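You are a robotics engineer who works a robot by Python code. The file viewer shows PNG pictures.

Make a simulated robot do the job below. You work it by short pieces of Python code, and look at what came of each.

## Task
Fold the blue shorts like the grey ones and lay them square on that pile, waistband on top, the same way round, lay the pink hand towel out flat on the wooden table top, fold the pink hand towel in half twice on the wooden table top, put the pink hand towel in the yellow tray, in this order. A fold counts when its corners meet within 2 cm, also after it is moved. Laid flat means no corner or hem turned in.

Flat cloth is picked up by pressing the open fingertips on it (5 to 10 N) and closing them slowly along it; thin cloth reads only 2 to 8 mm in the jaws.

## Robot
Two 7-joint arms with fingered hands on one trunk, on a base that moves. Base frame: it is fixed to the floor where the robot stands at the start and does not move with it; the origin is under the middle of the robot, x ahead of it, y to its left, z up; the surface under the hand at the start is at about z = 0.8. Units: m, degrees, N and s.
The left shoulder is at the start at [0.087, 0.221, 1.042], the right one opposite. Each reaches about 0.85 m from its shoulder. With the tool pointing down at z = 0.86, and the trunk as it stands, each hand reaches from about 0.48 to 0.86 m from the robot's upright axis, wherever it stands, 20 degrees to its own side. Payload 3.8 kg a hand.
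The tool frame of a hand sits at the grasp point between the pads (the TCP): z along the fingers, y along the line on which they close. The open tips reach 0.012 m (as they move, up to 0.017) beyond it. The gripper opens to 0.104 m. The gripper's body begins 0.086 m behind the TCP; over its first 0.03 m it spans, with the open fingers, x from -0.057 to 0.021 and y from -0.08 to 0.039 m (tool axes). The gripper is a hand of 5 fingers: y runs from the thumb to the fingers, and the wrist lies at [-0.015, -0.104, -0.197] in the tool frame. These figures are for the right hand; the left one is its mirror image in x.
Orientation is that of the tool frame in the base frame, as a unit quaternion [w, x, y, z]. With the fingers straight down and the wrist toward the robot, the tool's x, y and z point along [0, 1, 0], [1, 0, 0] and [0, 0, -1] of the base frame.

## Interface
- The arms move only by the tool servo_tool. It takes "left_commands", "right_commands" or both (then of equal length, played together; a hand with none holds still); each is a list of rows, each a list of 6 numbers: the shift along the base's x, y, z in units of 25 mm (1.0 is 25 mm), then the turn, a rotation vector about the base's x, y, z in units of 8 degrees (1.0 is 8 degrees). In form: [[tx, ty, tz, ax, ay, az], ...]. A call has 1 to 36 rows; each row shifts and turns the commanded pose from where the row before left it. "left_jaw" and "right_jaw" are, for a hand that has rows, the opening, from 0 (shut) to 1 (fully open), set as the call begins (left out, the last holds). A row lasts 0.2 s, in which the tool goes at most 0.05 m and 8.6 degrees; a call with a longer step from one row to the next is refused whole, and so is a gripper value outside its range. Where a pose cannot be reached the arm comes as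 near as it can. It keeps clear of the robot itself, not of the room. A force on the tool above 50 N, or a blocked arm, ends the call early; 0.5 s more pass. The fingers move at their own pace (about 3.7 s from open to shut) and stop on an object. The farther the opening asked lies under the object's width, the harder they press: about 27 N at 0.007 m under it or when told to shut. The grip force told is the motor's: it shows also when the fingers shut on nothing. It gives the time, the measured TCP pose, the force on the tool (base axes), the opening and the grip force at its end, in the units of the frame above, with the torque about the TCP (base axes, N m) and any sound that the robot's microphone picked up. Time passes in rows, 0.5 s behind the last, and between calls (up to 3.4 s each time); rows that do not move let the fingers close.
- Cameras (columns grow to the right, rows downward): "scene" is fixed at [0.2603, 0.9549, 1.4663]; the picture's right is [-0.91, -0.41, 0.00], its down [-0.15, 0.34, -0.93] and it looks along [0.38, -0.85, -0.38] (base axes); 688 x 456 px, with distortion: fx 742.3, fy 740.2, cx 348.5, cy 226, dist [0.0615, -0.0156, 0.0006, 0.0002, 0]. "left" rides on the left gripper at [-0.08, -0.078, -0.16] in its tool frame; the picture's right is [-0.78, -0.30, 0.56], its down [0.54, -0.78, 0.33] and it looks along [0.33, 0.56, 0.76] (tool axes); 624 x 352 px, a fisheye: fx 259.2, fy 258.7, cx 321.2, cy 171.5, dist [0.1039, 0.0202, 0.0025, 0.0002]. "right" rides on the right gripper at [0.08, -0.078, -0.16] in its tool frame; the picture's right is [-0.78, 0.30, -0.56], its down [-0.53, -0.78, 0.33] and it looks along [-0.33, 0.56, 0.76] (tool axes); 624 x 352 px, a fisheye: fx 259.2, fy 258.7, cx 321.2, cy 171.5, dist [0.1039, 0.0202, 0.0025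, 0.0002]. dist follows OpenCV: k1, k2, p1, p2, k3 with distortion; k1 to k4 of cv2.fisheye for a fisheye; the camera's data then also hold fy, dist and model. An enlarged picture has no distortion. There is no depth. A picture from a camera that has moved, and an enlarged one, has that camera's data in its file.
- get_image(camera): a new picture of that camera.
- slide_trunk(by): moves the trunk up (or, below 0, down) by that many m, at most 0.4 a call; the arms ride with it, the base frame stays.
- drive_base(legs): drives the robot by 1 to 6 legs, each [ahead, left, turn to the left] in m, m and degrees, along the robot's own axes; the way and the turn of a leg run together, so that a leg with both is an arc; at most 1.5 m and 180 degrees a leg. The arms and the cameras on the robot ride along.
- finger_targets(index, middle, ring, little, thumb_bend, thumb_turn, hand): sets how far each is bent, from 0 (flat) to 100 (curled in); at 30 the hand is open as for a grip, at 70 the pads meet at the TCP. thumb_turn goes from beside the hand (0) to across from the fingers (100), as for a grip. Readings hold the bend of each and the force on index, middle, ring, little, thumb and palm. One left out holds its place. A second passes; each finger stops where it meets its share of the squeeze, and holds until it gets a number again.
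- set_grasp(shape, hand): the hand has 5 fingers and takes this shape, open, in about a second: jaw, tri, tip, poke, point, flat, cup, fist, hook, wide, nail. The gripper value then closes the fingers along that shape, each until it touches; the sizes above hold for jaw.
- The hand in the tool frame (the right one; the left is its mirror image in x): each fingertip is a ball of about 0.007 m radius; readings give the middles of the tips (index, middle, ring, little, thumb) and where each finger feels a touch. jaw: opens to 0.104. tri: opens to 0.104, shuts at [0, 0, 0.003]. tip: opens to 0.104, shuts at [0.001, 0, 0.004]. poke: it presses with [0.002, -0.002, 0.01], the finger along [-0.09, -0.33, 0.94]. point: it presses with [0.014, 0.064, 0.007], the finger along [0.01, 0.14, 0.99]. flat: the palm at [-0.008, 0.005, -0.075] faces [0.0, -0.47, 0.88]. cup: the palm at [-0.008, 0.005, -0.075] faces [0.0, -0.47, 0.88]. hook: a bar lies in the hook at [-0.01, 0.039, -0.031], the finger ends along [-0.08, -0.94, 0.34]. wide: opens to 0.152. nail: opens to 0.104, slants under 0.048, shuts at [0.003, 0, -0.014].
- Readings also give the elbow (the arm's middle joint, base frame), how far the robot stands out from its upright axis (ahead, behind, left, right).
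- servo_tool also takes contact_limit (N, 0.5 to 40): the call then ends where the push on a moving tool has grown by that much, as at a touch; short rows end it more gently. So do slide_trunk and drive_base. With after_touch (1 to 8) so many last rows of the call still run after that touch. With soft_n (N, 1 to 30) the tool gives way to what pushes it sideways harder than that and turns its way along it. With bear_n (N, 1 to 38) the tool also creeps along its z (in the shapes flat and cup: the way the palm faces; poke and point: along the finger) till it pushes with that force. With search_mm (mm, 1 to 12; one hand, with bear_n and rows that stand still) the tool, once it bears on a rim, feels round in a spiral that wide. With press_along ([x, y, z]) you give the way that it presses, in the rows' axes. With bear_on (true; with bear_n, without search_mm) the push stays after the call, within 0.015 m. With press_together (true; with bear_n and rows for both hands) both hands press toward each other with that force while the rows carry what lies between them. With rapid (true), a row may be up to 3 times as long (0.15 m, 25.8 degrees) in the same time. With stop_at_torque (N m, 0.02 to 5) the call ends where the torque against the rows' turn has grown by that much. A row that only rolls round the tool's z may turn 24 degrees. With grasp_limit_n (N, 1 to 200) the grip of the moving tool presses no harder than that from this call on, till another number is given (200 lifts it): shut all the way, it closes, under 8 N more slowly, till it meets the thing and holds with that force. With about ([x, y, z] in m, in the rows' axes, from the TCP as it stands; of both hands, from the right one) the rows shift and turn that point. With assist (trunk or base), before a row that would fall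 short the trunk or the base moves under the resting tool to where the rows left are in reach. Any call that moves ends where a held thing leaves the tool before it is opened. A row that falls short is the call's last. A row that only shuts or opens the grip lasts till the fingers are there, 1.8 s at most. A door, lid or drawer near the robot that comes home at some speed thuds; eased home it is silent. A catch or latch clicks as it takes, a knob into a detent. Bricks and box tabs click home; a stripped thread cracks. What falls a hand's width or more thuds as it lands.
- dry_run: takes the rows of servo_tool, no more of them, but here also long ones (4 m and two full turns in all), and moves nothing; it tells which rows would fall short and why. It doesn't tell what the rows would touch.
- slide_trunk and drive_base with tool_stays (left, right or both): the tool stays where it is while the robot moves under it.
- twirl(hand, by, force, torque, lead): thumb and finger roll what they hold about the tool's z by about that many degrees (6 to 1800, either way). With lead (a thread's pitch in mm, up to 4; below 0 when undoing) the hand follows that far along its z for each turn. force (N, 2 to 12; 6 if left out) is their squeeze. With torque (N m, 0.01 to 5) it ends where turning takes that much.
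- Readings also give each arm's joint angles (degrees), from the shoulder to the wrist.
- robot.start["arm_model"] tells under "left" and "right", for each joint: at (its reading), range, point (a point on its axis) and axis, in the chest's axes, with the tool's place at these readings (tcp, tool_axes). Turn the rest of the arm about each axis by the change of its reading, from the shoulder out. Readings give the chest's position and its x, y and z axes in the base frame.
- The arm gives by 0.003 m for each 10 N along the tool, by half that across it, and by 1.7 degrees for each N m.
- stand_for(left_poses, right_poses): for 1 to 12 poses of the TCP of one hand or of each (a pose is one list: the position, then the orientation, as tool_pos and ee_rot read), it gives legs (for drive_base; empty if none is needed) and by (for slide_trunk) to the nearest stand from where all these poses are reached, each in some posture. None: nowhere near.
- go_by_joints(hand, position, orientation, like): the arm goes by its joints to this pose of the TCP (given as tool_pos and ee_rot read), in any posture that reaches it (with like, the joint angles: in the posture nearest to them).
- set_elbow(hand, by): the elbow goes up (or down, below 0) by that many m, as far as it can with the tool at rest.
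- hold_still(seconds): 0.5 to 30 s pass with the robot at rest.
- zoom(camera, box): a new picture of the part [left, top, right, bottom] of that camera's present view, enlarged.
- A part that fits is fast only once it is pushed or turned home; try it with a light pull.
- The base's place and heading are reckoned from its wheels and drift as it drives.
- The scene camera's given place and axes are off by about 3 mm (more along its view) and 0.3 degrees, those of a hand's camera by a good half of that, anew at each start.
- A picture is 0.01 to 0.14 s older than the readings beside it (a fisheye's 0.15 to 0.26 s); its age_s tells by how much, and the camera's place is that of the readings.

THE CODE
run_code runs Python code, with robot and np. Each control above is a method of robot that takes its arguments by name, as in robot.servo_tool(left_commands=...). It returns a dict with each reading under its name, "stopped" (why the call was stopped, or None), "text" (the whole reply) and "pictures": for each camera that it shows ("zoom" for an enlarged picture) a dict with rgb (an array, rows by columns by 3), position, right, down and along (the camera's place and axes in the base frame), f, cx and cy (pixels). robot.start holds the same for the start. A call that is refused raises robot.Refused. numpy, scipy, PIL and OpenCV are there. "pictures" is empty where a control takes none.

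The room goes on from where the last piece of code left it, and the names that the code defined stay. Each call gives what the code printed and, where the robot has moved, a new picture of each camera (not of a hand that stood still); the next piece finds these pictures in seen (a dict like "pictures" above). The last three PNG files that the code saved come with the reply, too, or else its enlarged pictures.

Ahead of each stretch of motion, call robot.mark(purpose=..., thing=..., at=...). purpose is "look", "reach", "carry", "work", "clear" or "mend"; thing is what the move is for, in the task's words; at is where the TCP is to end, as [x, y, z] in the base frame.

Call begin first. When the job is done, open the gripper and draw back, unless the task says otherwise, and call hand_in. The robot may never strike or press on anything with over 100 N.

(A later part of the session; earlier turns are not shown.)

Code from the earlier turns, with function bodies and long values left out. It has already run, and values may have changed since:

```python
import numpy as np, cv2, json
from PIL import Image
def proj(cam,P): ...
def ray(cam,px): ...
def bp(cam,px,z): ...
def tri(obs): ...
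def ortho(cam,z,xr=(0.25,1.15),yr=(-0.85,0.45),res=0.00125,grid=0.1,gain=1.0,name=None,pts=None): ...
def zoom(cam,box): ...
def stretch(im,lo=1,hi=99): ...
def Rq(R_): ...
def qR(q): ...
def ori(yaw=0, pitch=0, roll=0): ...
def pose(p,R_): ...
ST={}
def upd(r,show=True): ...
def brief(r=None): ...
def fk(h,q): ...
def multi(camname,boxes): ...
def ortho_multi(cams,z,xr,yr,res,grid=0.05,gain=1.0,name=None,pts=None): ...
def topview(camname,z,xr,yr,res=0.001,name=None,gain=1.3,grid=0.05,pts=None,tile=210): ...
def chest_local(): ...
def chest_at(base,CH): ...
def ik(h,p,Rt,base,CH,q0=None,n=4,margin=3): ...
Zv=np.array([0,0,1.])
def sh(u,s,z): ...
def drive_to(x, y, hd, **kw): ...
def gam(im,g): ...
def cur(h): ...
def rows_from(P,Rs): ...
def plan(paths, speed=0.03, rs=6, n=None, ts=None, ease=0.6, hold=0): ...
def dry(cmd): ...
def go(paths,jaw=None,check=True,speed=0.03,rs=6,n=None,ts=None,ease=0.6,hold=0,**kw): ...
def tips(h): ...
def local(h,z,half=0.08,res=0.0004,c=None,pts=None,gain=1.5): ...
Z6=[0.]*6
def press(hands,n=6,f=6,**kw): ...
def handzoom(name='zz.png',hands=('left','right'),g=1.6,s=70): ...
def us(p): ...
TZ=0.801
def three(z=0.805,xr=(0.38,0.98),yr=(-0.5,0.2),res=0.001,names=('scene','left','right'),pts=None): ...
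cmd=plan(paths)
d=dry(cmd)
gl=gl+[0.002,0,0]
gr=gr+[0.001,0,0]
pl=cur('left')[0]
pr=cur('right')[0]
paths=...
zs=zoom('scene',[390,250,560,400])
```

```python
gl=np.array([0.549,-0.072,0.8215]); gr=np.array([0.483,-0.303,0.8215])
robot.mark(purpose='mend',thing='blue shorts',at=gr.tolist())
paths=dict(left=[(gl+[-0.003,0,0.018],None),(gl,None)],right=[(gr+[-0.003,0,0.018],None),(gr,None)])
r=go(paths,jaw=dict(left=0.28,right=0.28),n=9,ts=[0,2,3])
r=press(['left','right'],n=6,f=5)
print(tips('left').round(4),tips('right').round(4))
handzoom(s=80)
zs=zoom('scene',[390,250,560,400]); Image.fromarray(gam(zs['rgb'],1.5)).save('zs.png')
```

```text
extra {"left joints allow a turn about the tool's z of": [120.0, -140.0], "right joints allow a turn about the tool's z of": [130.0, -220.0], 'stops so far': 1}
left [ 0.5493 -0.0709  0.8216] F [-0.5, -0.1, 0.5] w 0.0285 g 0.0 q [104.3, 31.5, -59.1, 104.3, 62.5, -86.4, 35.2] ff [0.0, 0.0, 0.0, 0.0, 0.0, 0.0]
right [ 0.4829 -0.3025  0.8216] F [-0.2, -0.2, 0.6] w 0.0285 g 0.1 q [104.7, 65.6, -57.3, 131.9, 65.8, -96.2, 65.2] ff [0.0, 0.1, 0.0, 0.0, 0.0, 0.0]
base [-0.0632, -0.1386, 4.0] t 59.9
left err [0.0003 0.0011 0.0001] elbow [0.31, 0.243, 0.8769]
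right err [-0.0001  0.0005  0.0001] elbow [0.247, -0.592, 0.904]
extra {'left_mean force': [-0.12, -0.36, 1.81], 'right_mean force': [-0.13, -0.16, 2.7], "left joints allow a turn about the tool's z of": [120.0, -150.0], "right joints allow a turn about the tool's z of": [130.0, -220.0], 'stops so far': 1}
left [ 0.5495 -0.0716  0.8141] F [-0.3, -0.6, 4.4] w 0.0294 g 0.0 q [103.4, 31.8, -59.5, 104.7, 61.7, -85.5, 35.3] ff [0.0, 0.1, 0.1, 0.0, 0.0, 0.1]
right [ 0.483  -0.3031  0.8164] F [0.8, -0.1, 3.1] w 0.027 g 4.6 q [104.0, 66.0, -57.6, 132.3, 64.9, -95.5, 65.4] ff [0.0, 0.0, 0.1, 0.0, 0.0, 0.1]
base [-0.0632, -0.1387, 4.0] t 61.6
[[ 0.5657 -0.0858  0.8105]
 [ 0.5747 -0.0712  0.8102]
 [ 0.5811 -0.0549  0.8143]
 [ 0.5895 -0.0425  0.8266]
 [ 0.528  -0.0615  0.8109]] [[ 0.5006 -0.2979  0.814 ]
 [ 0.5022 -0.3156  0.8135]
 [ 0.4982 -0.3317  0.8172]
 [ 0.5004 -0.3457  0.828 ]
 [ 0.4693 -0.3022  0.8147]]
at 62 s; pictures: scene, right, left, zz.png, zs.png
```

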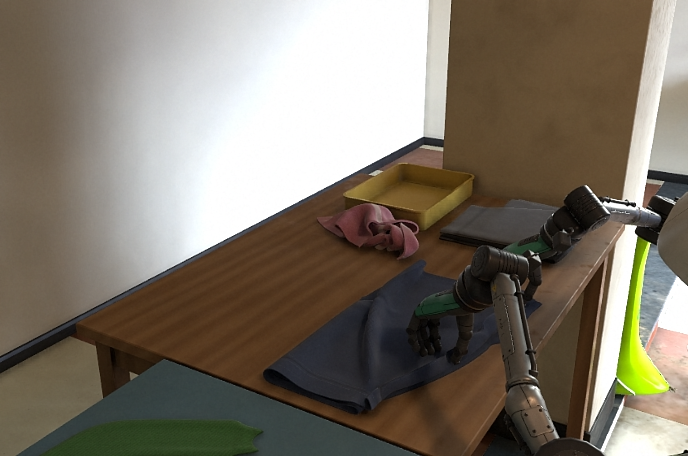

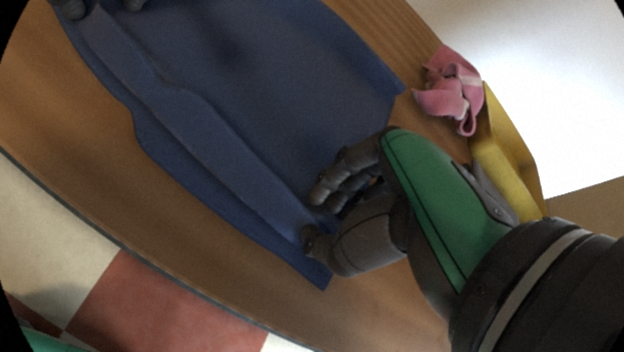

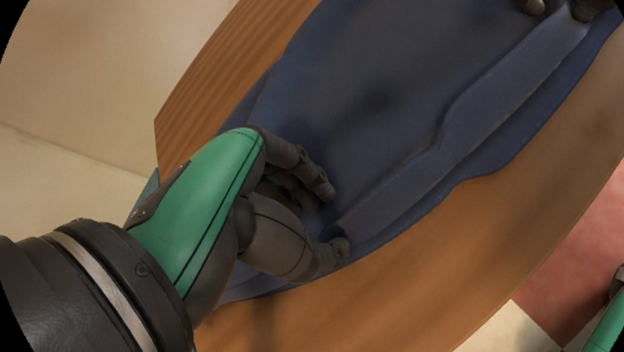

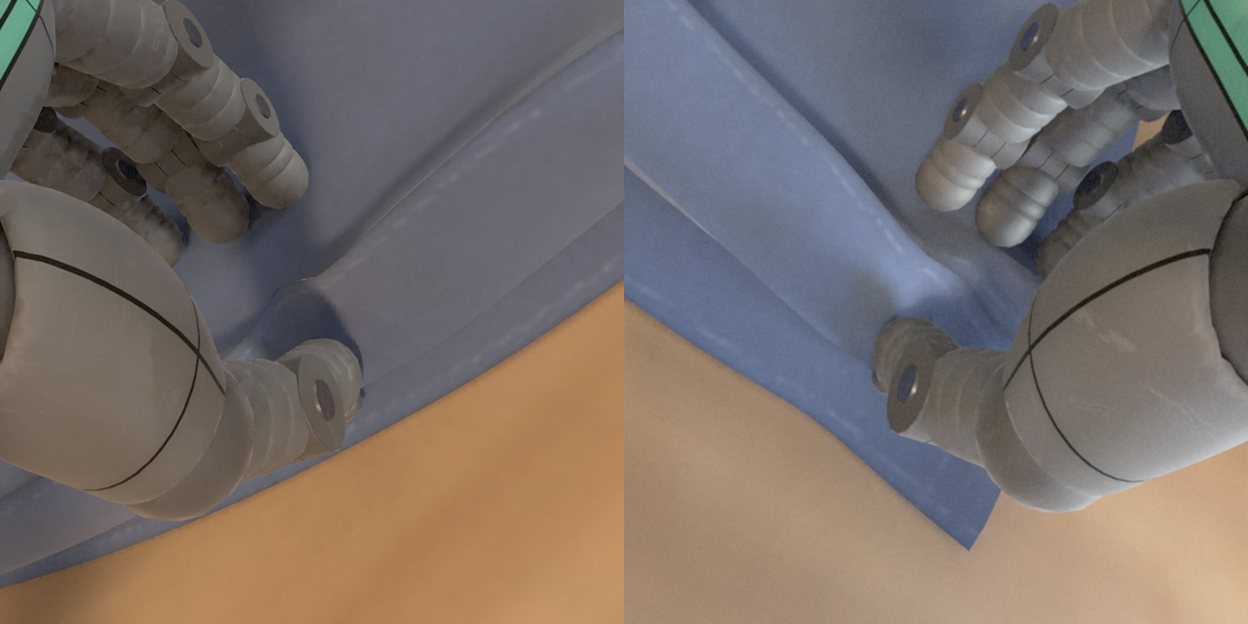

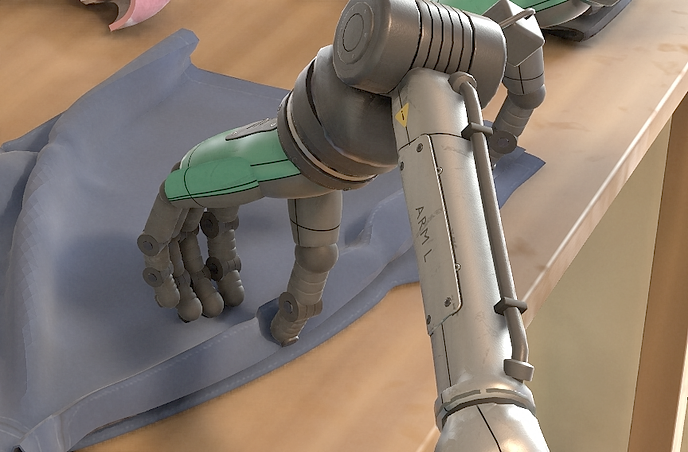

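```python
def pinch(hands,f=6,shift=None,n=7,**kw):
    cmd={}
    for h in hands:
        y=cur(h)[1][:,1].copy(); y[2]=0; y/=np.linalg.norm(y)
        s=(shift or {}).get(h,0.0); m=n-2
        rows=[Z6]+[list(map(float,y*s/m/0.025))+[0,0,0]]*m+[Z6]
        cmd[h+'_commands']=rows; cmd[h+'_jaw']=0.0
    return upd(robot.servo_tool(**cmd,bear_n=f,**kw))
r=pinch(['left','right'],f=5,shift=dict(left=-0.010,right=-0.006),n=6)
print(tips('left').round(4),tips('right').round(4))
handzoom('z1.png',s=80)
pl=cur('left')[0]; pr=cur('right')[0]
paths=dict(left=[(pl+[-0.004,0.001,0.028],None)],right=[(pr+[-0.006,0.001,0.028],None)])
r=go(paths,n=4)
handzoom(s=90)
zs=zoom('scene',[390,250,560,400]); Image.fromarray(gam(zs['rgb'],1.5)).save('zs.png')
```

```text
extra {"left joints allow a turn about the tool's z of": [130.0, -150.0], "right joints allow a turn about the tool's z of": [130.0, -220.0], 'stops so far': 1}
left [ 0.5402 -0.0679  0.8148] F [1.6, -2.5, 5.8] w 0.0 g 27.1 q [102.8, 33.1, -58.9, 107.2, 62.0, -86.0, 36.2] ff [0.1, 0.1, 0.0, 0.0, 0.1, 0.0]
right [ 0.477  -0.302   0.8183] F [2.1, 2.3, 5.8] w 0.0 g 27.0 q [104.0, 66.4, -57.1, 133.4, 65.5, -95.9, 66.0] ff [0.0, 0.0, 0.0, 0.1, 0.0, 0.0]
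base [-0.0631, -0.1386, 4.0] t 65.2
[[ 0.5437 -0.0776  0.8116]
 [ 0.5489 -0.0606  0.8109]
 [ 0.5523 -0.0424  0.8143]
 [ 0.5598 -0.0303  0.8272]
 [ 0.5363 -0.0679  0.8128]] [[ 0.4867 -0.2932  0.8132]
 [ 0.4843 -0.3139  0.8145]
 [ 0.4777 -0.3302  0.8176]
 [ 0.4786 -0.3447  0.8302]
 [ 0.4781 -0.3022  0.8187]]
extra {"left joints allow a turn about the tool's z of": [120.0, -150.0], "right joints allow a turn about the tool's z of": [120.0, -220.0], 'stops so far': 1}
left [ 0.5363 -0.0655  0.8397] F [-0.2, -0.2, 0.0] w 0.0 g 27.5 q [105.2, 32.4, -57.1, 106.5, 64.3, -89.1, 35.9] ff [0.0, 0.1, 0.0, 0.0, 0.1, 0.1]
right [ 0.4707 -0.3015  0.8442] F [0.4, 0.2, 0.0] w 0.0 g 27.5 q [106.9, 64.9, -54.5, 132.5, 69.2, -99.9, 65.5] ff [0.0, 0.0, 0.0, 0.0, 0.0, 0.0]
base [-0.0632, -0.1386, 4.0] t 66.6
left err [ 0.0001  0.0014 -0.0031] elbow [0.308, 0.247, 0.883]
right err [-0.0003 -0.0005 -0.0021] elbow [0.2509, -0.5902, 0.91]
at 67 s; pictures: scene, right, left, z1.png, zz.png, zs.png
```

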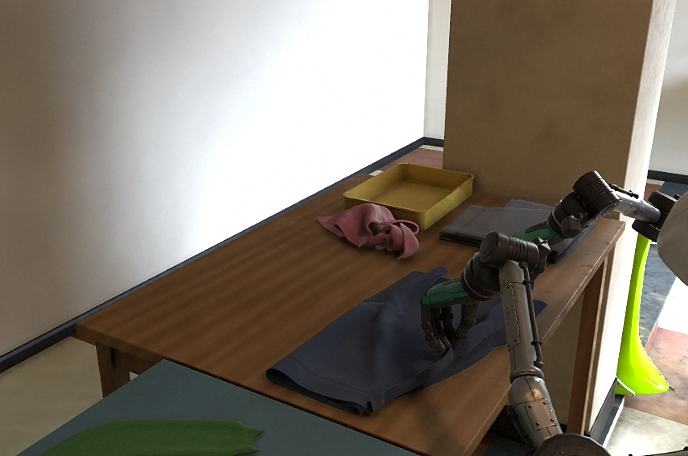

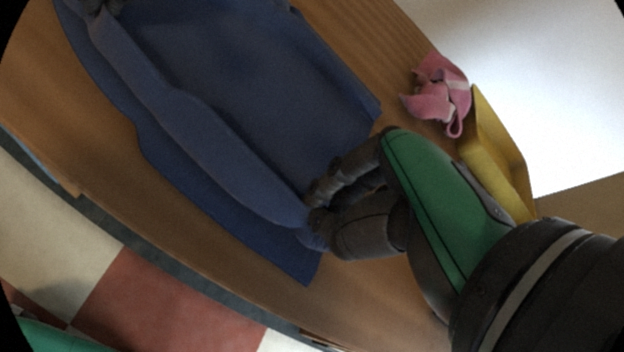

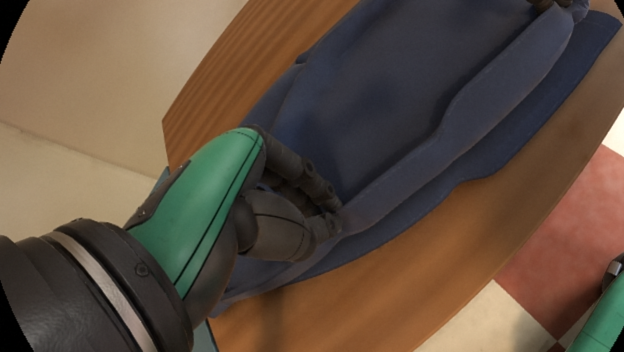

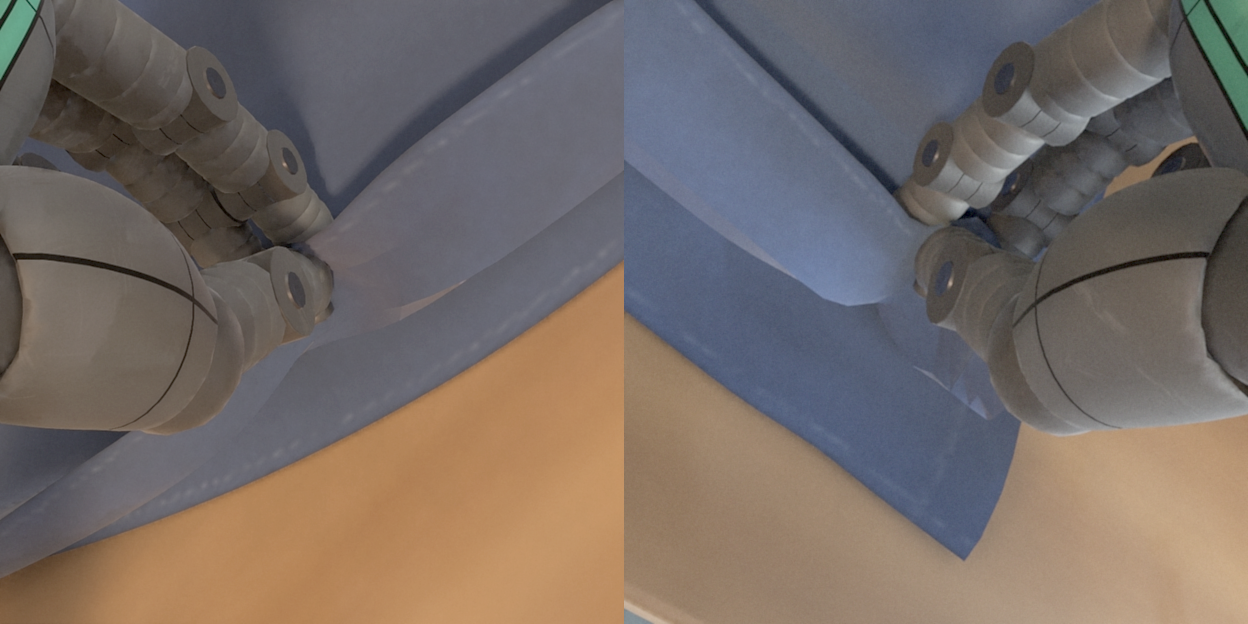

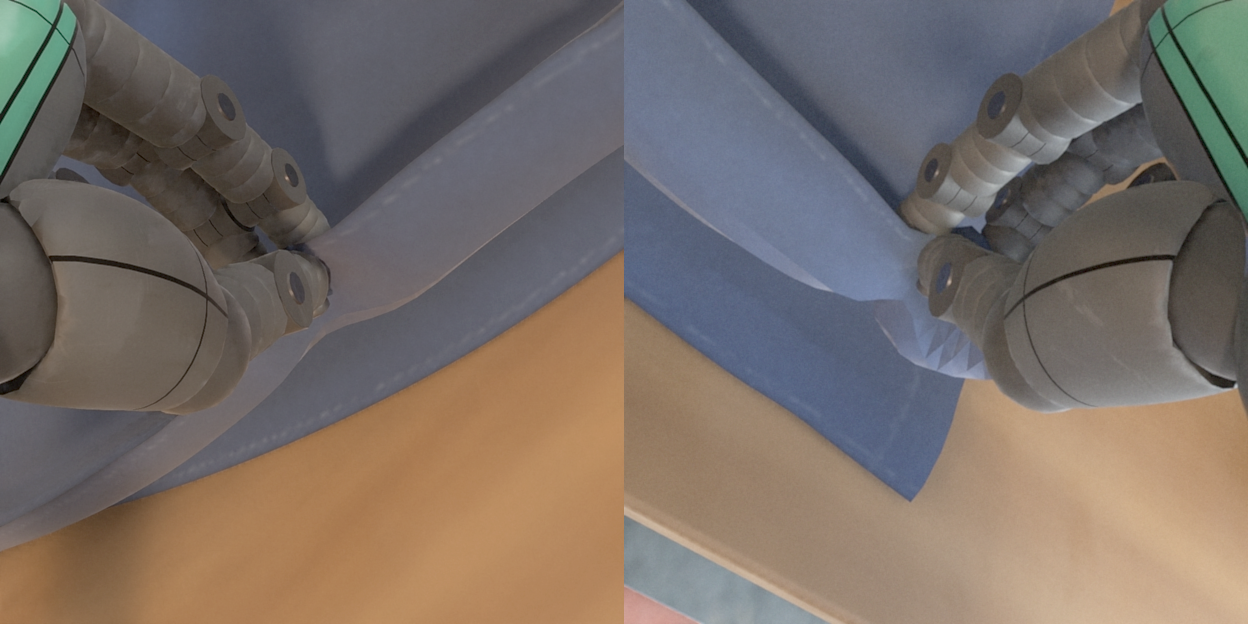

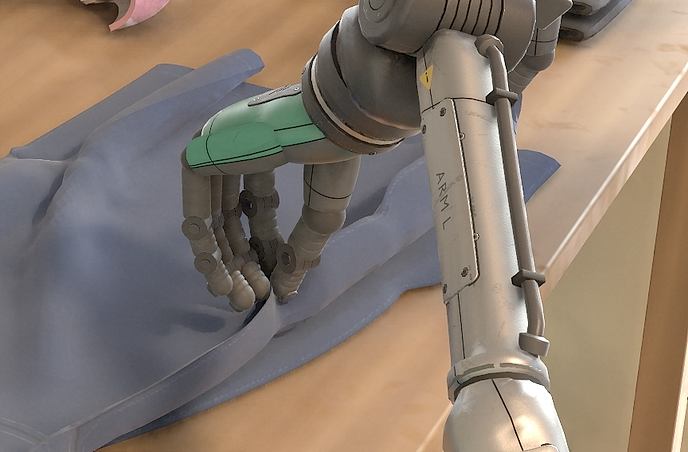

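```python
a=zoom('right',[250,0,420,170]); b=zoom('left',[230,0,420,190])
Image.fromarray(gam(np.hstack([a['rgb'],b['rgb']]),1.7)).save('a.png')
f=zoom('scene',[330,250,470,343]); Image.fromarray(gam(f['rgb'],1.6)).save('b.png')
cs=topview('scene',0.808,(0.38,0.88),(-0.45,0.2),0.0008,'t_scene.png',gain=1.6)
```

```text
at 67 s; pictures: a.png, b.png, t_scene.png
```

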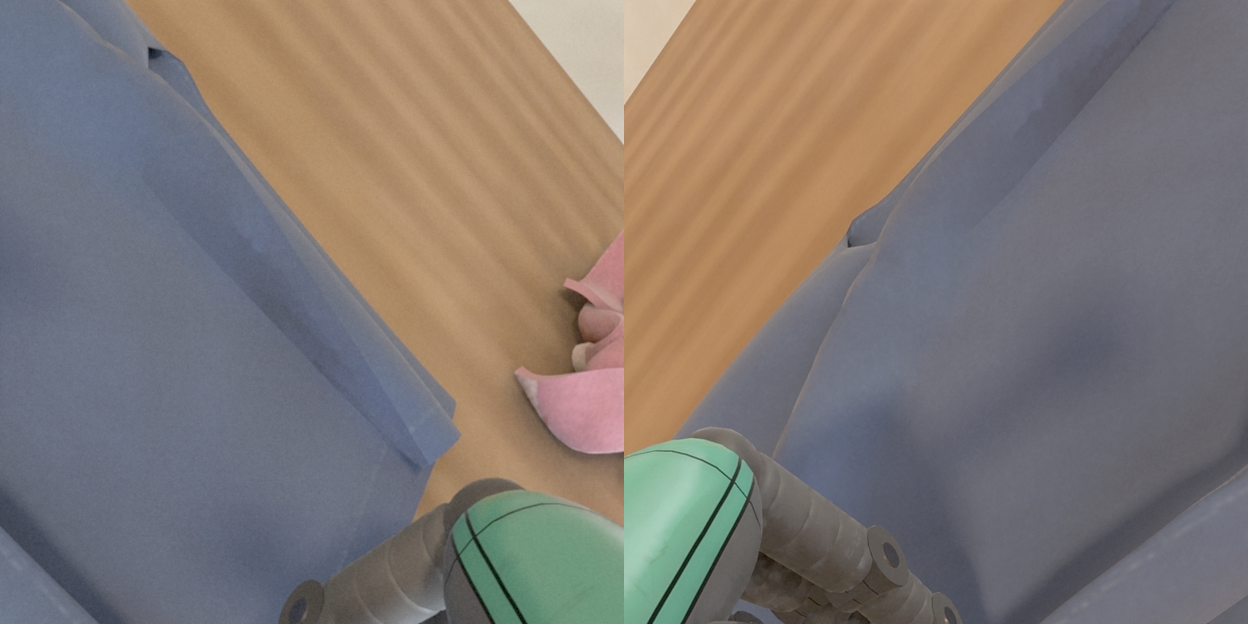

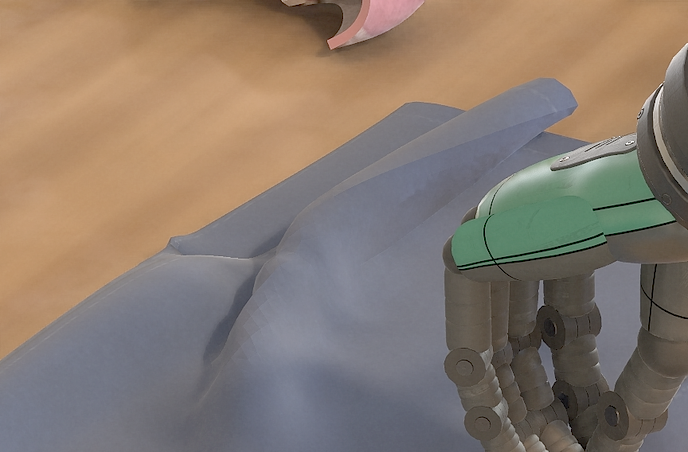

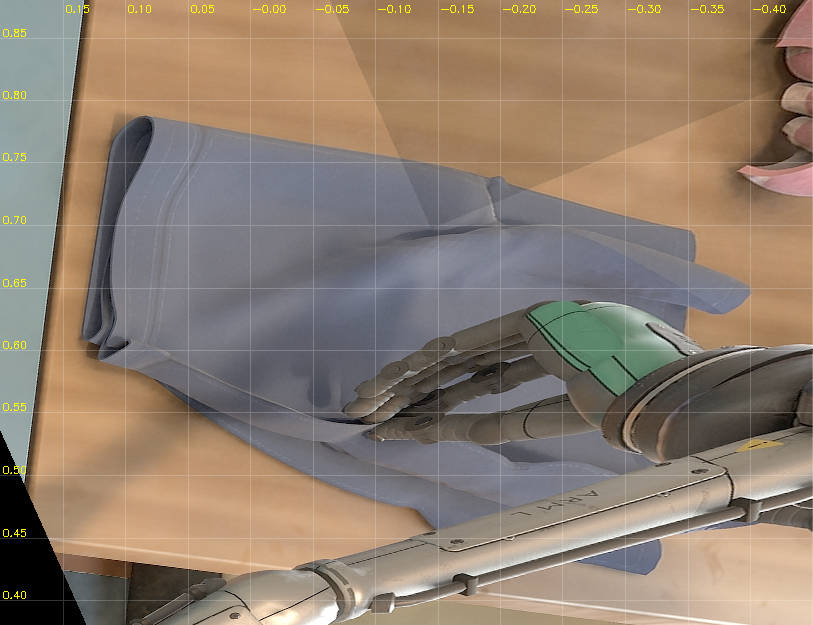

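```python
def enh(im,g=1.5,clip=3):
    lab=cv2.cvtColor(gam(im,g),cv2.COLOR_RGB2LAB); lab[...,0]=cv2.createCLAHE(clip,(3,3)).apply(cv2.GaussianBlur(lab[...,0],(0,0),0.8)); return cv2.cvtColor(lab,cv2.COLOR_LAB2RGB)
a=zoom('right',[320,60,400,140]); b=zoom('right',[270,0,350,80])
Image.fromarray(np.hstack([enh(a['rgb']),enh(b['rgb'])])).save('a.png')
f=zoom('scene',[400,255,460,295]); g=zoom('scene',[350,280,410,320]); Image.fromarray(np.hstack([enh(f['rgb']),enh(g['rgb'])])).save('b.png')
c=zoom('left',[280,0,400,100]); d=zoom('left',[500,0,624,100]); Image.fromarray(np.hstack([enh(c['rgb']),enh(d['rgb'])[:c['rgb'].shape[0]]]) if d['rgb'].shape[0]>=c['rgb'].shape[0] else enh(c['rgb'])).save('c.png')
```

```text
at 67 s; pictures: a.png, b.png, c.png
```

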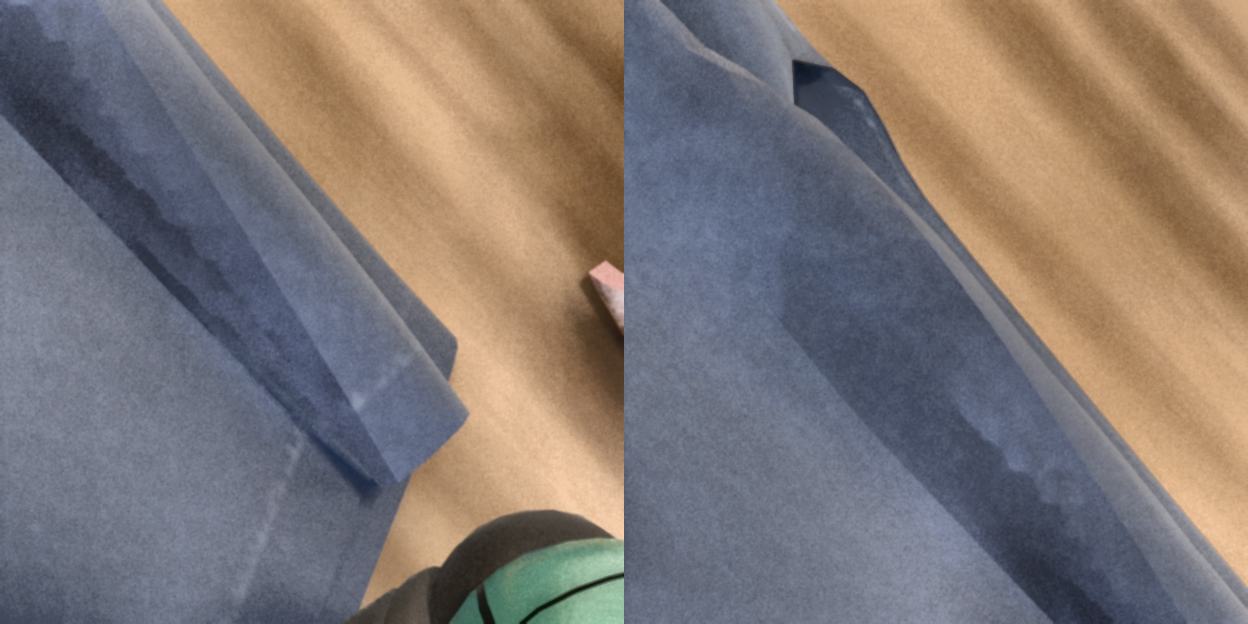

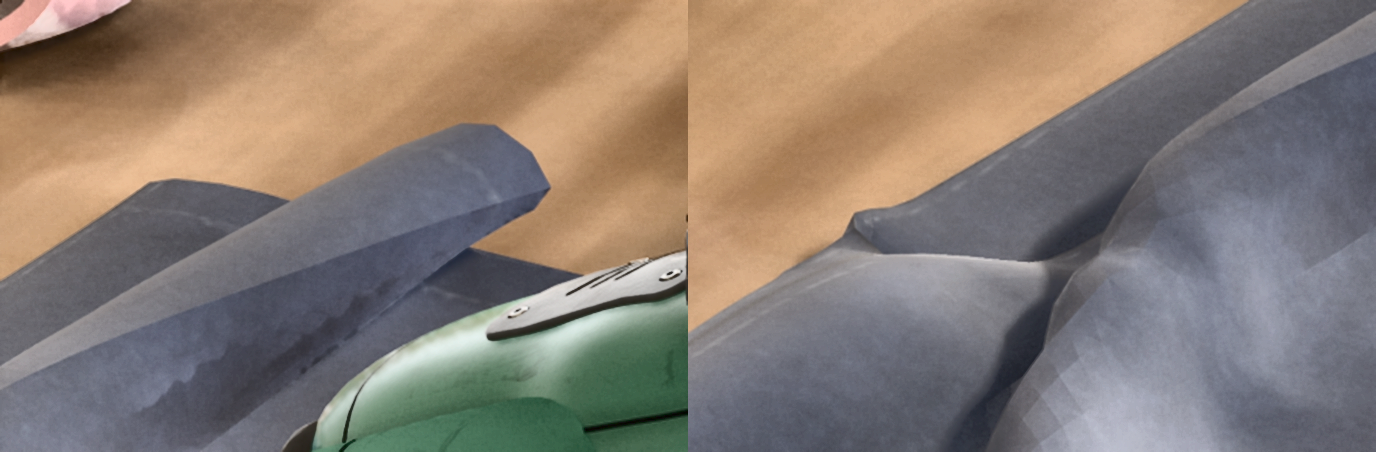

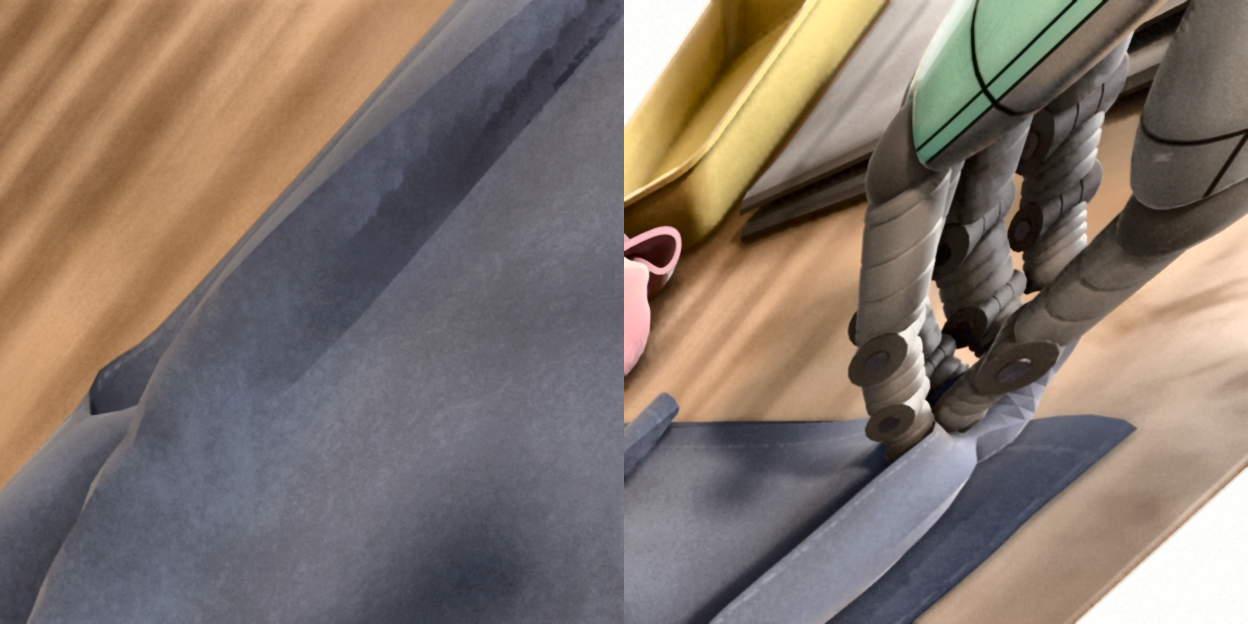

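```python
print(us(cur('left')[0]),us(cur('right')[0]))
paths=dict(left=[(sh(-0.18,0.199,TZ+0.10),ori(-23,8)),(sh(-0.095,0.2,TZ+0.18),ori(-20,18))],
           right=[(sh(-0.165,0.425,TZ+0.165),ori(-5,12)),(sh(-0.015,0.40,TZ+0.292),ori(-7,25))])
cmd=plan(paths,speed=0.025); d=dry(cmd)
if 'every row is in reach' in d['text']:
    robot.mark(purpose='mend',thing='blue shorts',at=paths['right'][-1][0].tolist())
    r=go(paths,speed=0.025)
    zs=zoom('scene',[250,130,520,430]); Image.fromarray(gam(zs['rgb'],1.6)).save('zs.png')
    handzoom(s=120)
```

```text
[-0.2421  0.1979] [-0.278   0.4402]
DRY every row is in reach
left fingertips at the last pose, as now bent (base frame): [[0.687, -0.096, 0.979], [0.69, -0.079, 0.978], [0.691, -0.06, 0.979], [0.694, -0.046, 0.993], [0.678, -0.087, 0.978]]
right fingertips at the last pose, as now bent (base frame): [[0.748, -0.286, 1.092], [0.743, -0.307, 1.092], [0.734, -0.322, 1.092], [0.729, -0.337, 1.105], [0.737, -0.294, 1.093]]
extra {"left joints allow a turn about the tool's z of": [60.0, -80.0], "right joints allow a turn about the tool's z of": [50.0, -60.0], 'stops so far': 1}
left [ 0.6823 -0.0868  0.9803] F [0.1, -0.4, 0.1] w 0.0 g 26.7 q [119.2, 16.5, -55.2, 72.4, 55.6, -75.0, 25.5] ff [0.0, 0.0, 0.0, 0.0, 0.0, 0.1]
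right [ 0.7362 -0.2941  1.0927] F [-0.8, 0.2, -1.0] w 0.0 g 27.1 q [134.0, 25.5, -60.2, 60.1, 44.6, -81.9, 34.9] ff [0.1, 0.0, 0.0, 0.1, 0.1, 0.0]
base [-0.0632, -0.1386, 4.0] t 71.0
left err [ 0.0003 -0.0011 -0.0007] elbow [0.3391, 0.1729, 0.9519]
right err [-0.0005 -0.     -0.0003] elbow [0.3501, -0.4309, 1.0181]
at 71 s; pictures: scene, right, left, zs.png, zz.png
```

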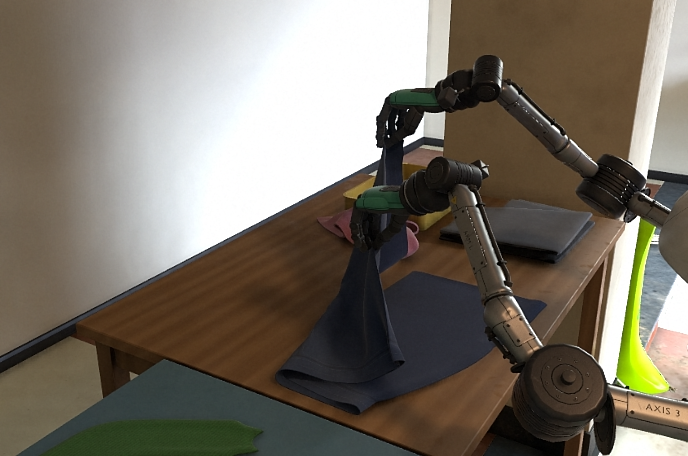

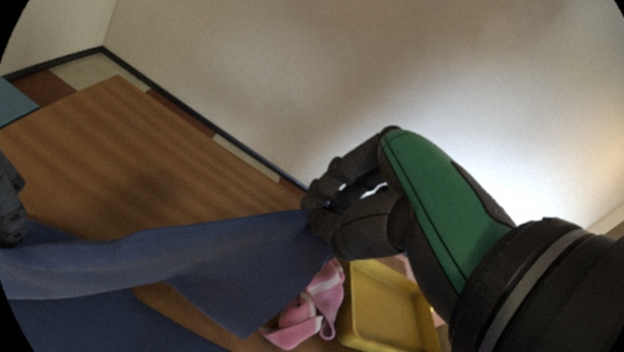

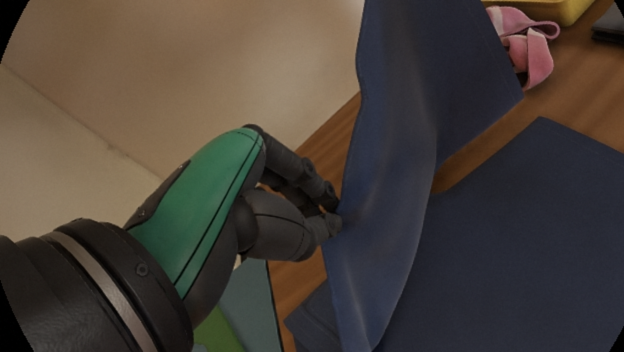

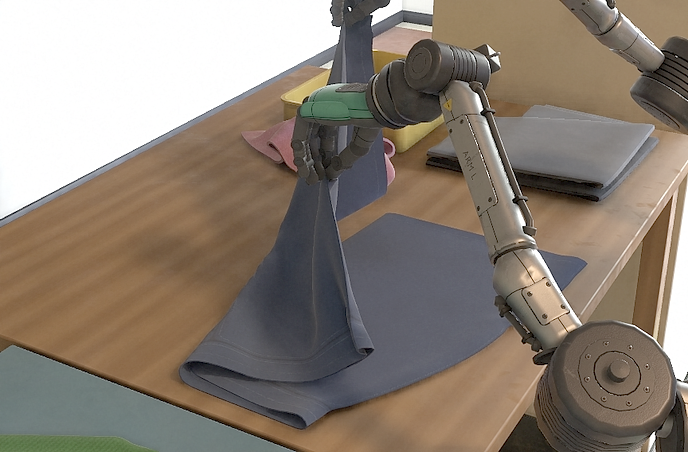

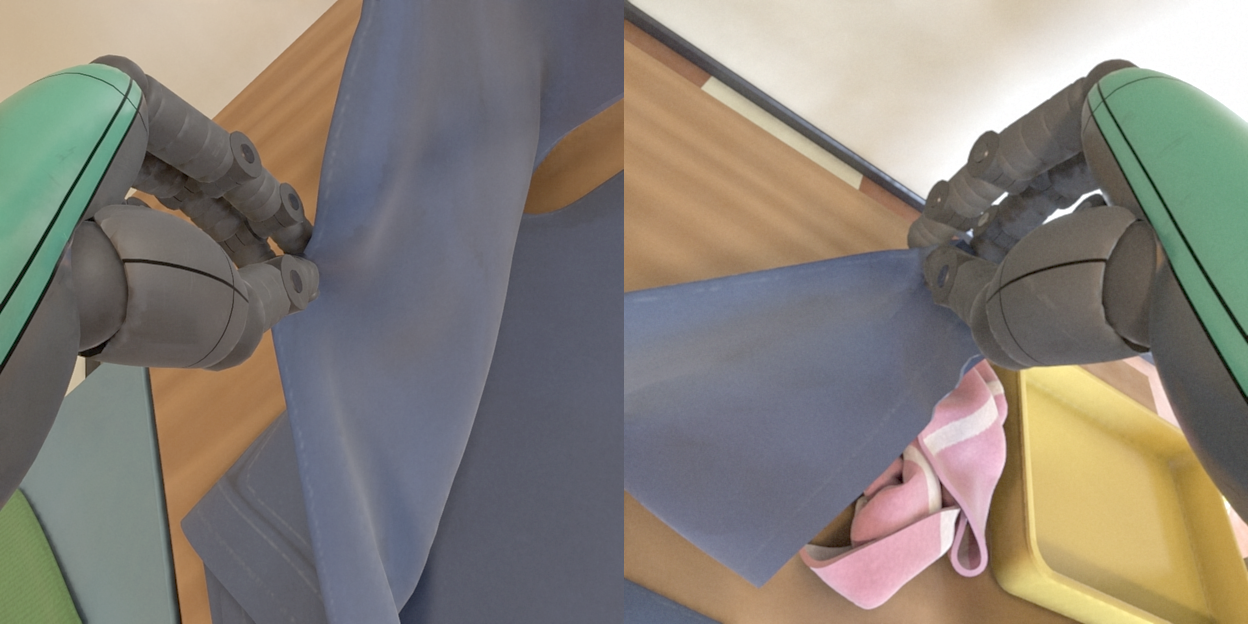

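```python
cs=topview('scene',0.808,(0.38,0.88),(-0.45,0.2),0.0008,'t_scene.png',gain=1.6,pts=[sh(0,0,0),sh(0,0.29,0),sh(0,0.48,0)])
cl=topview('left',0.805,(0.38,0.88),(-0.45,0.2),0.0008,'t_left.png',gain=1.6,pts=[sh(0,0,0),sh(0,0.29,0),sh(0,0.48,0)])
zs=zoom('scene',[265,320,415,420]); Image.fromarray(enh(zs['rgb'],1.6,2)).save('zs.png')
```

```text
at 74 s; pictures: t_scene.png, t_left.png, zs.png
```

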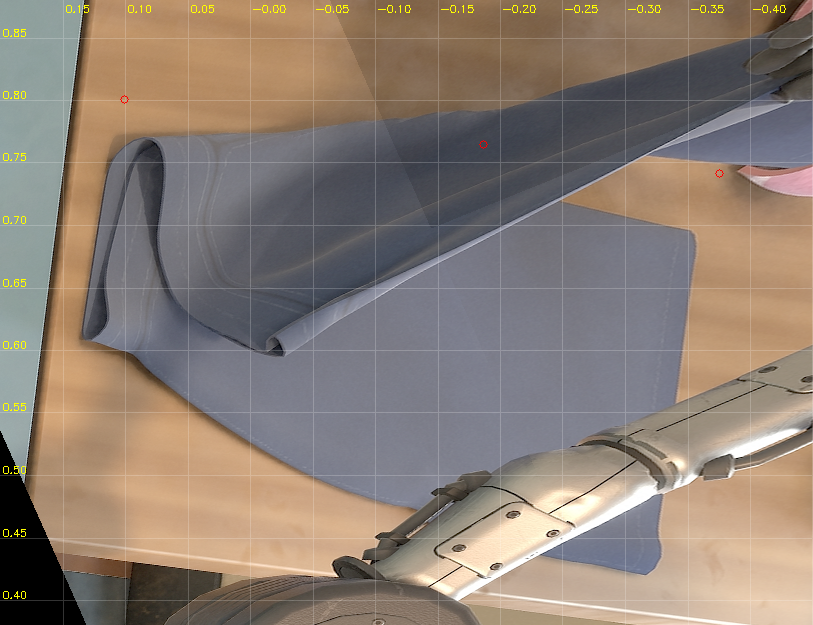

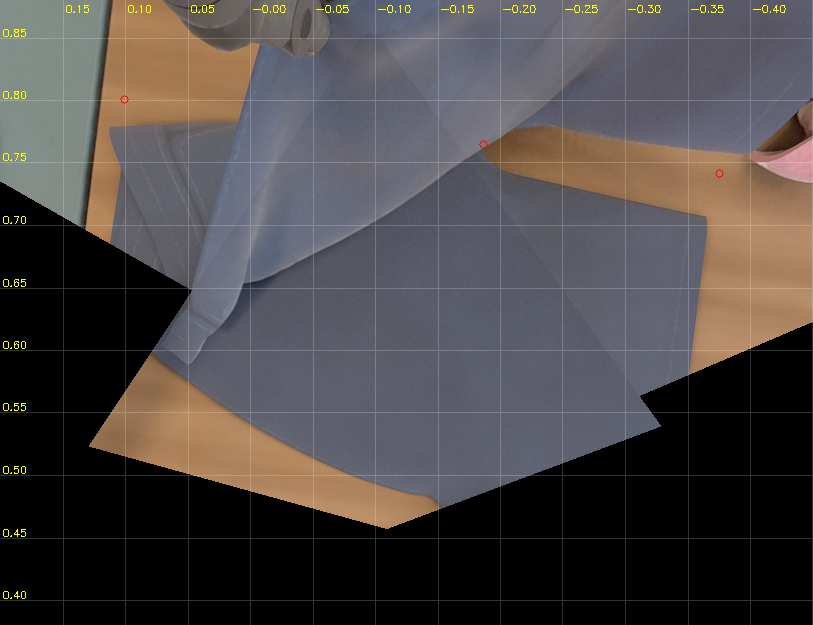

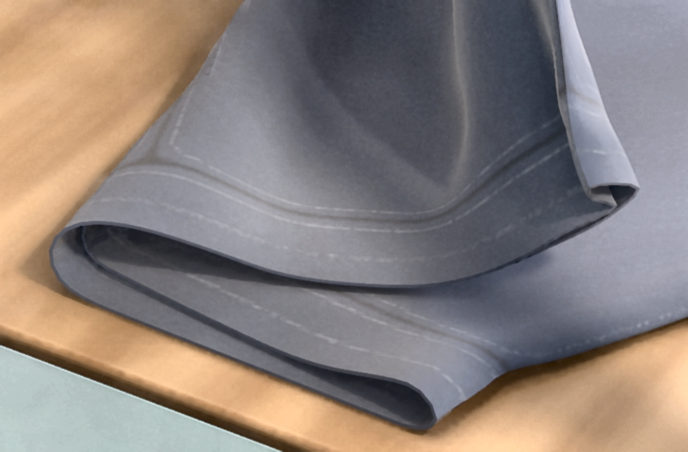

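```python
paths=dict(left=[(sh(-0.045,0.195,TZ+0.23),ori(-17,22)),(sh(0.015,0.195,TZ+0.252),ori(-14,28))],
           right=[(sh(0.0,0.418,TZ+0.295),ori(-7,27)),(sh(0.025,0.432,TZ+0.29),ori(-7,28))])
cmd=plan(paths,speed=0.02); d=dry(cmd)
if 'every row is in reach' in d['text']:
    r=go(paths,speed=0.02)
    zs=zoom('scene',[220,130,490,430]); Image.fromarray(gam(zs['rgb'],1.6)).save('zs.png')
    cs=topview('scene',0.808,(0.38,0.88),(-0.45,0.2),0.0008,'t_scene.png',gain=1.6,pts=[sh(0,0,0),sh(0,0.29,0),sh(0,0.48,0)])
```

```text
DRY left hand would fall short: row 9 (row 9: the arm is stretched; short by 0.01 m and 1.0 degrees; no clear posture reaches the last pose from here; it does with the base 0.1 m ahead and 0.0 to the left; it does with the tool turned by [13.0, -25.0, 10.0] degrees about the base axes; with assist the robot looks for a place from which the rows are in reach)
left fingertips at the last pose, as now bent (base frame): [[0.798, -0.103, 1.053], [0.799, -0.086, 1.052], [0.798, -0.067, 1.052], [0.798, -0.052, 1.065], [0.79, -0.095, 1.05]]
right fingertips at the last pose, as now bent (base frame): [[0.784, -0.323, 1.091], [0.779, -0.344, 1.091], [0.77, -0.359, 1.09], [0.764, -0.373, 1.103], [0.773, -0.331, 1.091]]
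at 74 s; pictures: scene
```

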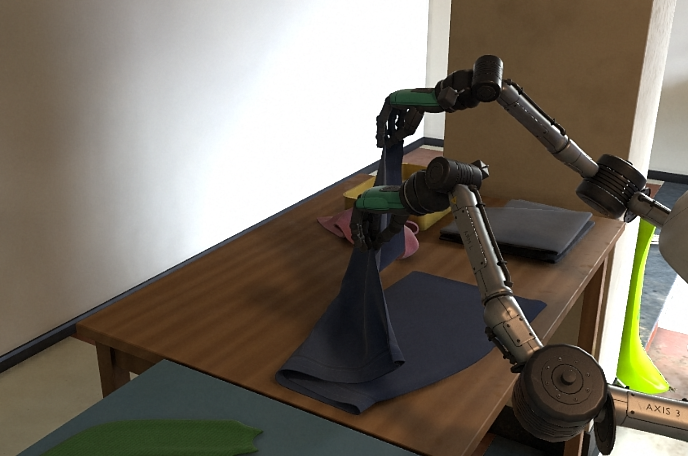

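```python
paths=dict(left=[(sh(-0.045,0.195,TZ+0.23),ori(-19,28)),(sh(0.012,0.195,TZ+0.252),ori(-18,42))],
           right=[(sh(0.0,0.418,TZ+0.295),ori(-7,27)),(sh(0.025,0.432,TZ+0.29),ori(-7,28))])
cmd=plan(paths,speed=0.02); d=dry(cmd)
if 'every row is in reach' in d['text']:
    r=go(paths,speed=0.02)
    zs=zoom('scene',[220,130,490,430]); Image.fromarray(gam(zs['rgb'],1.6)).save('zs.png')
    cs=topview('scene',0.808,(0.38,0.88),(-0.45,0.2),0.0008,'t_scene.png',gain=1.6,pts=[sh(0,0,0),sh(0,0.29,0),sh(0,0.48,0)])
```

```text
DRY every row is in reach
left fingertips at the last pose, as now bent (base frame): [[0.794, -0.102, 1.055], [0.797, -0.086, 1.053], [0.797, -0.067, 1.052], [0.795, -0.051, 1.064], [0.787, -0.094, 1.05]]
right fingertips at the last pose, as now bent (base frame): [[0.784, -0.323, 1.091], [0.779, -0.344, 1.09], [0.77, -0.359, 1.09], [0.764, -0.373, 1.103], [0.773, -0.331, 1.091]]
extra {"left joints allow a turn about the tool's z of": [30.0, -60.0], "right joints allow a turn about the tool's z of": [40.0, -40.0], 'stops so far': 1}
left [ 0.7885 -0.094   1.0532] F [0.1, -0.4, -0.2] w 0.0 g 27.2 q [121.8, 7.0, -53.1, 50.5, 44.0, -46.6, 20.9] ff [0.0, 0.1, 0.1, 0.0, 0.0, 0.1]
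right [ 0.7727 -0.3308  1.0909] F [-0.6, 0.1, -0.3] w 0.0 g 27.0 q [132.9, 25.7, -59.4, 53.1, 42.8, -73.4, 30.4] ff [0.1, 0.0, 0.1, 0.0, 0.1, 0.0]
base [-0.0632, -0.1386, 4.0] t 77.3
left err [-0.0003 -0.      0.0002] elbow [0.346, 0.126, 0.9661]
right err [ 0.0003 -0.     -0.0001] elbow [0.351, -0.4321, 1.013]
at 78 s; pictures: scene, right, left, zs.png, t_scene.png
```

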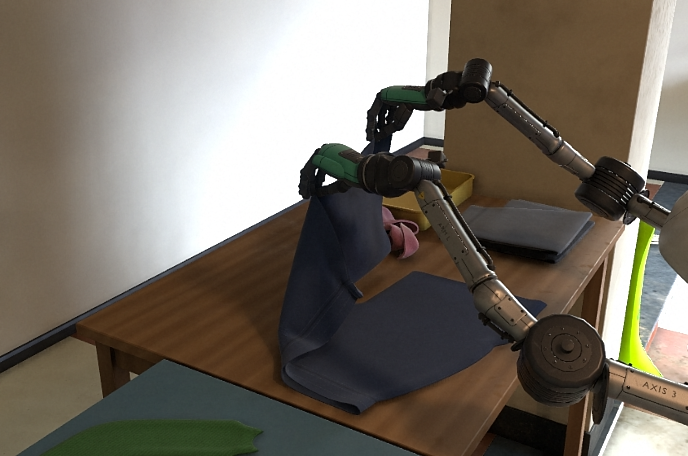

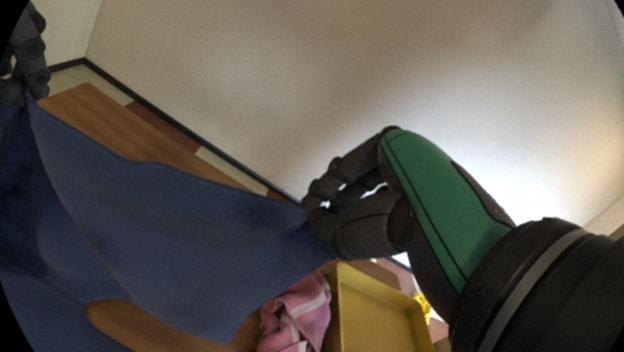

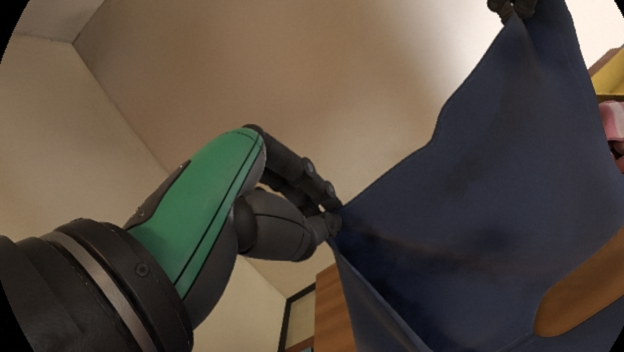

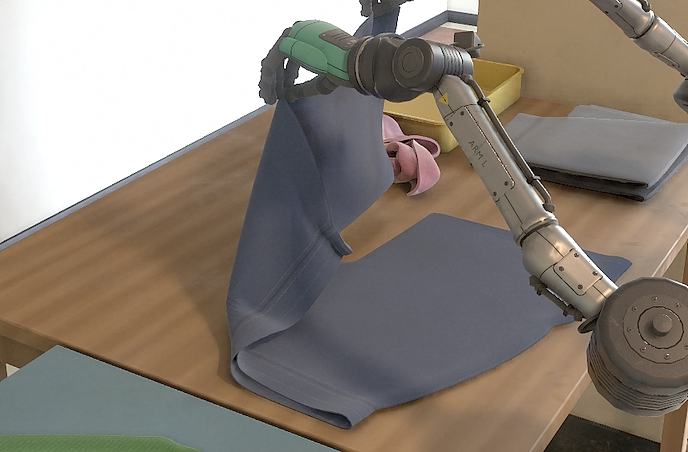

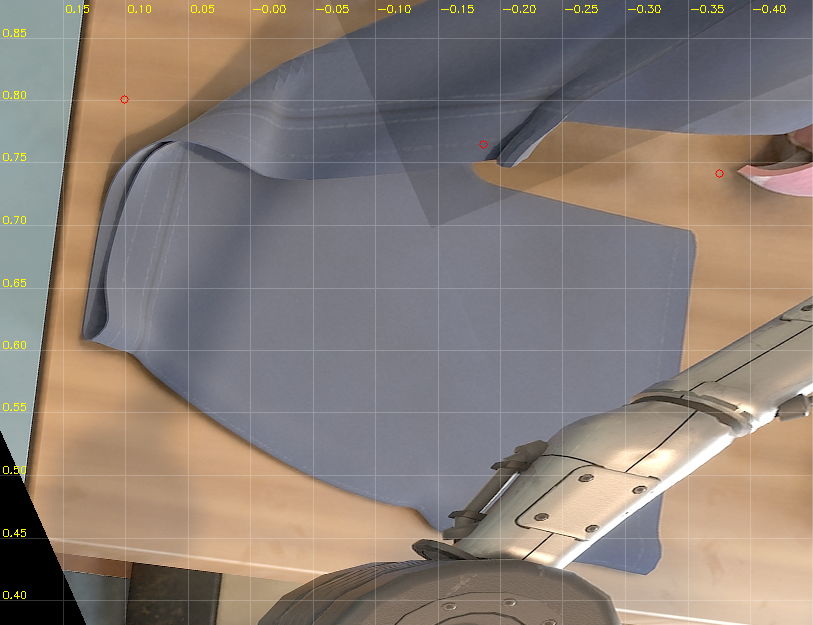

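```python
paths=dict(left=[(sh(-0.115,0.198,TZ+0.145),ori(-20,18))],
           right=[(sh(-0.11,0.438,TZ+0.17),ori(-7,18))])
robot.mark(purpose='work',thing='blue shorts',at=sh(-0.305,0.44,TZ+0.025).tolist())
r=go(paths,speed=0.02)
zs=zoom('scene',[250,170,520,430]); Image.fromarray(gam(zs['rgb'],1.6)).save('zs.png')
cs=topview('scene',0.808,(0.38,0.88),(-0.45,0.2),0.0008,'t_scene.png',gain=1.6,pts=[sh(0,0,0),sh(0,0.29,0),sh(0,0.48,0)])
```

```text
extra {"left joints allow a turn about the tool's z of": [80.0, -100.0], "right joints allow a turn about the tool's z of": [120.0, -130.0], 'stops so far': 1}
left [ 0.6621 -0.0804  0.9468] F [0.2, 0.0, -0.1] w 0.0 g 26.9 q [114.4, 21.4, -55.1, 82.7, 54.3, -76.0, 29.4] ff [0.1, 0.0, 0.1, 0.0, 0.0, 0.0]
right [ 0.6371 -0.3204  0.9706] F [-0.3, 0.1, -0.3] w 0.0 g 26.9 q [119.0, 48.5, -57.7, 100.9, 50.4, -92.2, 49.8] ff [0.1, 0.0, 0.0, 0.0, 0.0, 0.0]
base [-0.0632, -0.1386, 4.0] t 80.2
left err [-0.0003  0.0009  0.0008] elbow [0.3339, 0.1978, 0.924]
right err [-0.0006 -0.0004 -0.0004] elbow [0.3119, -0.5338, 0.943]
at 80 s; pictures: scene, right, left, zs.png, t_scene.png
```

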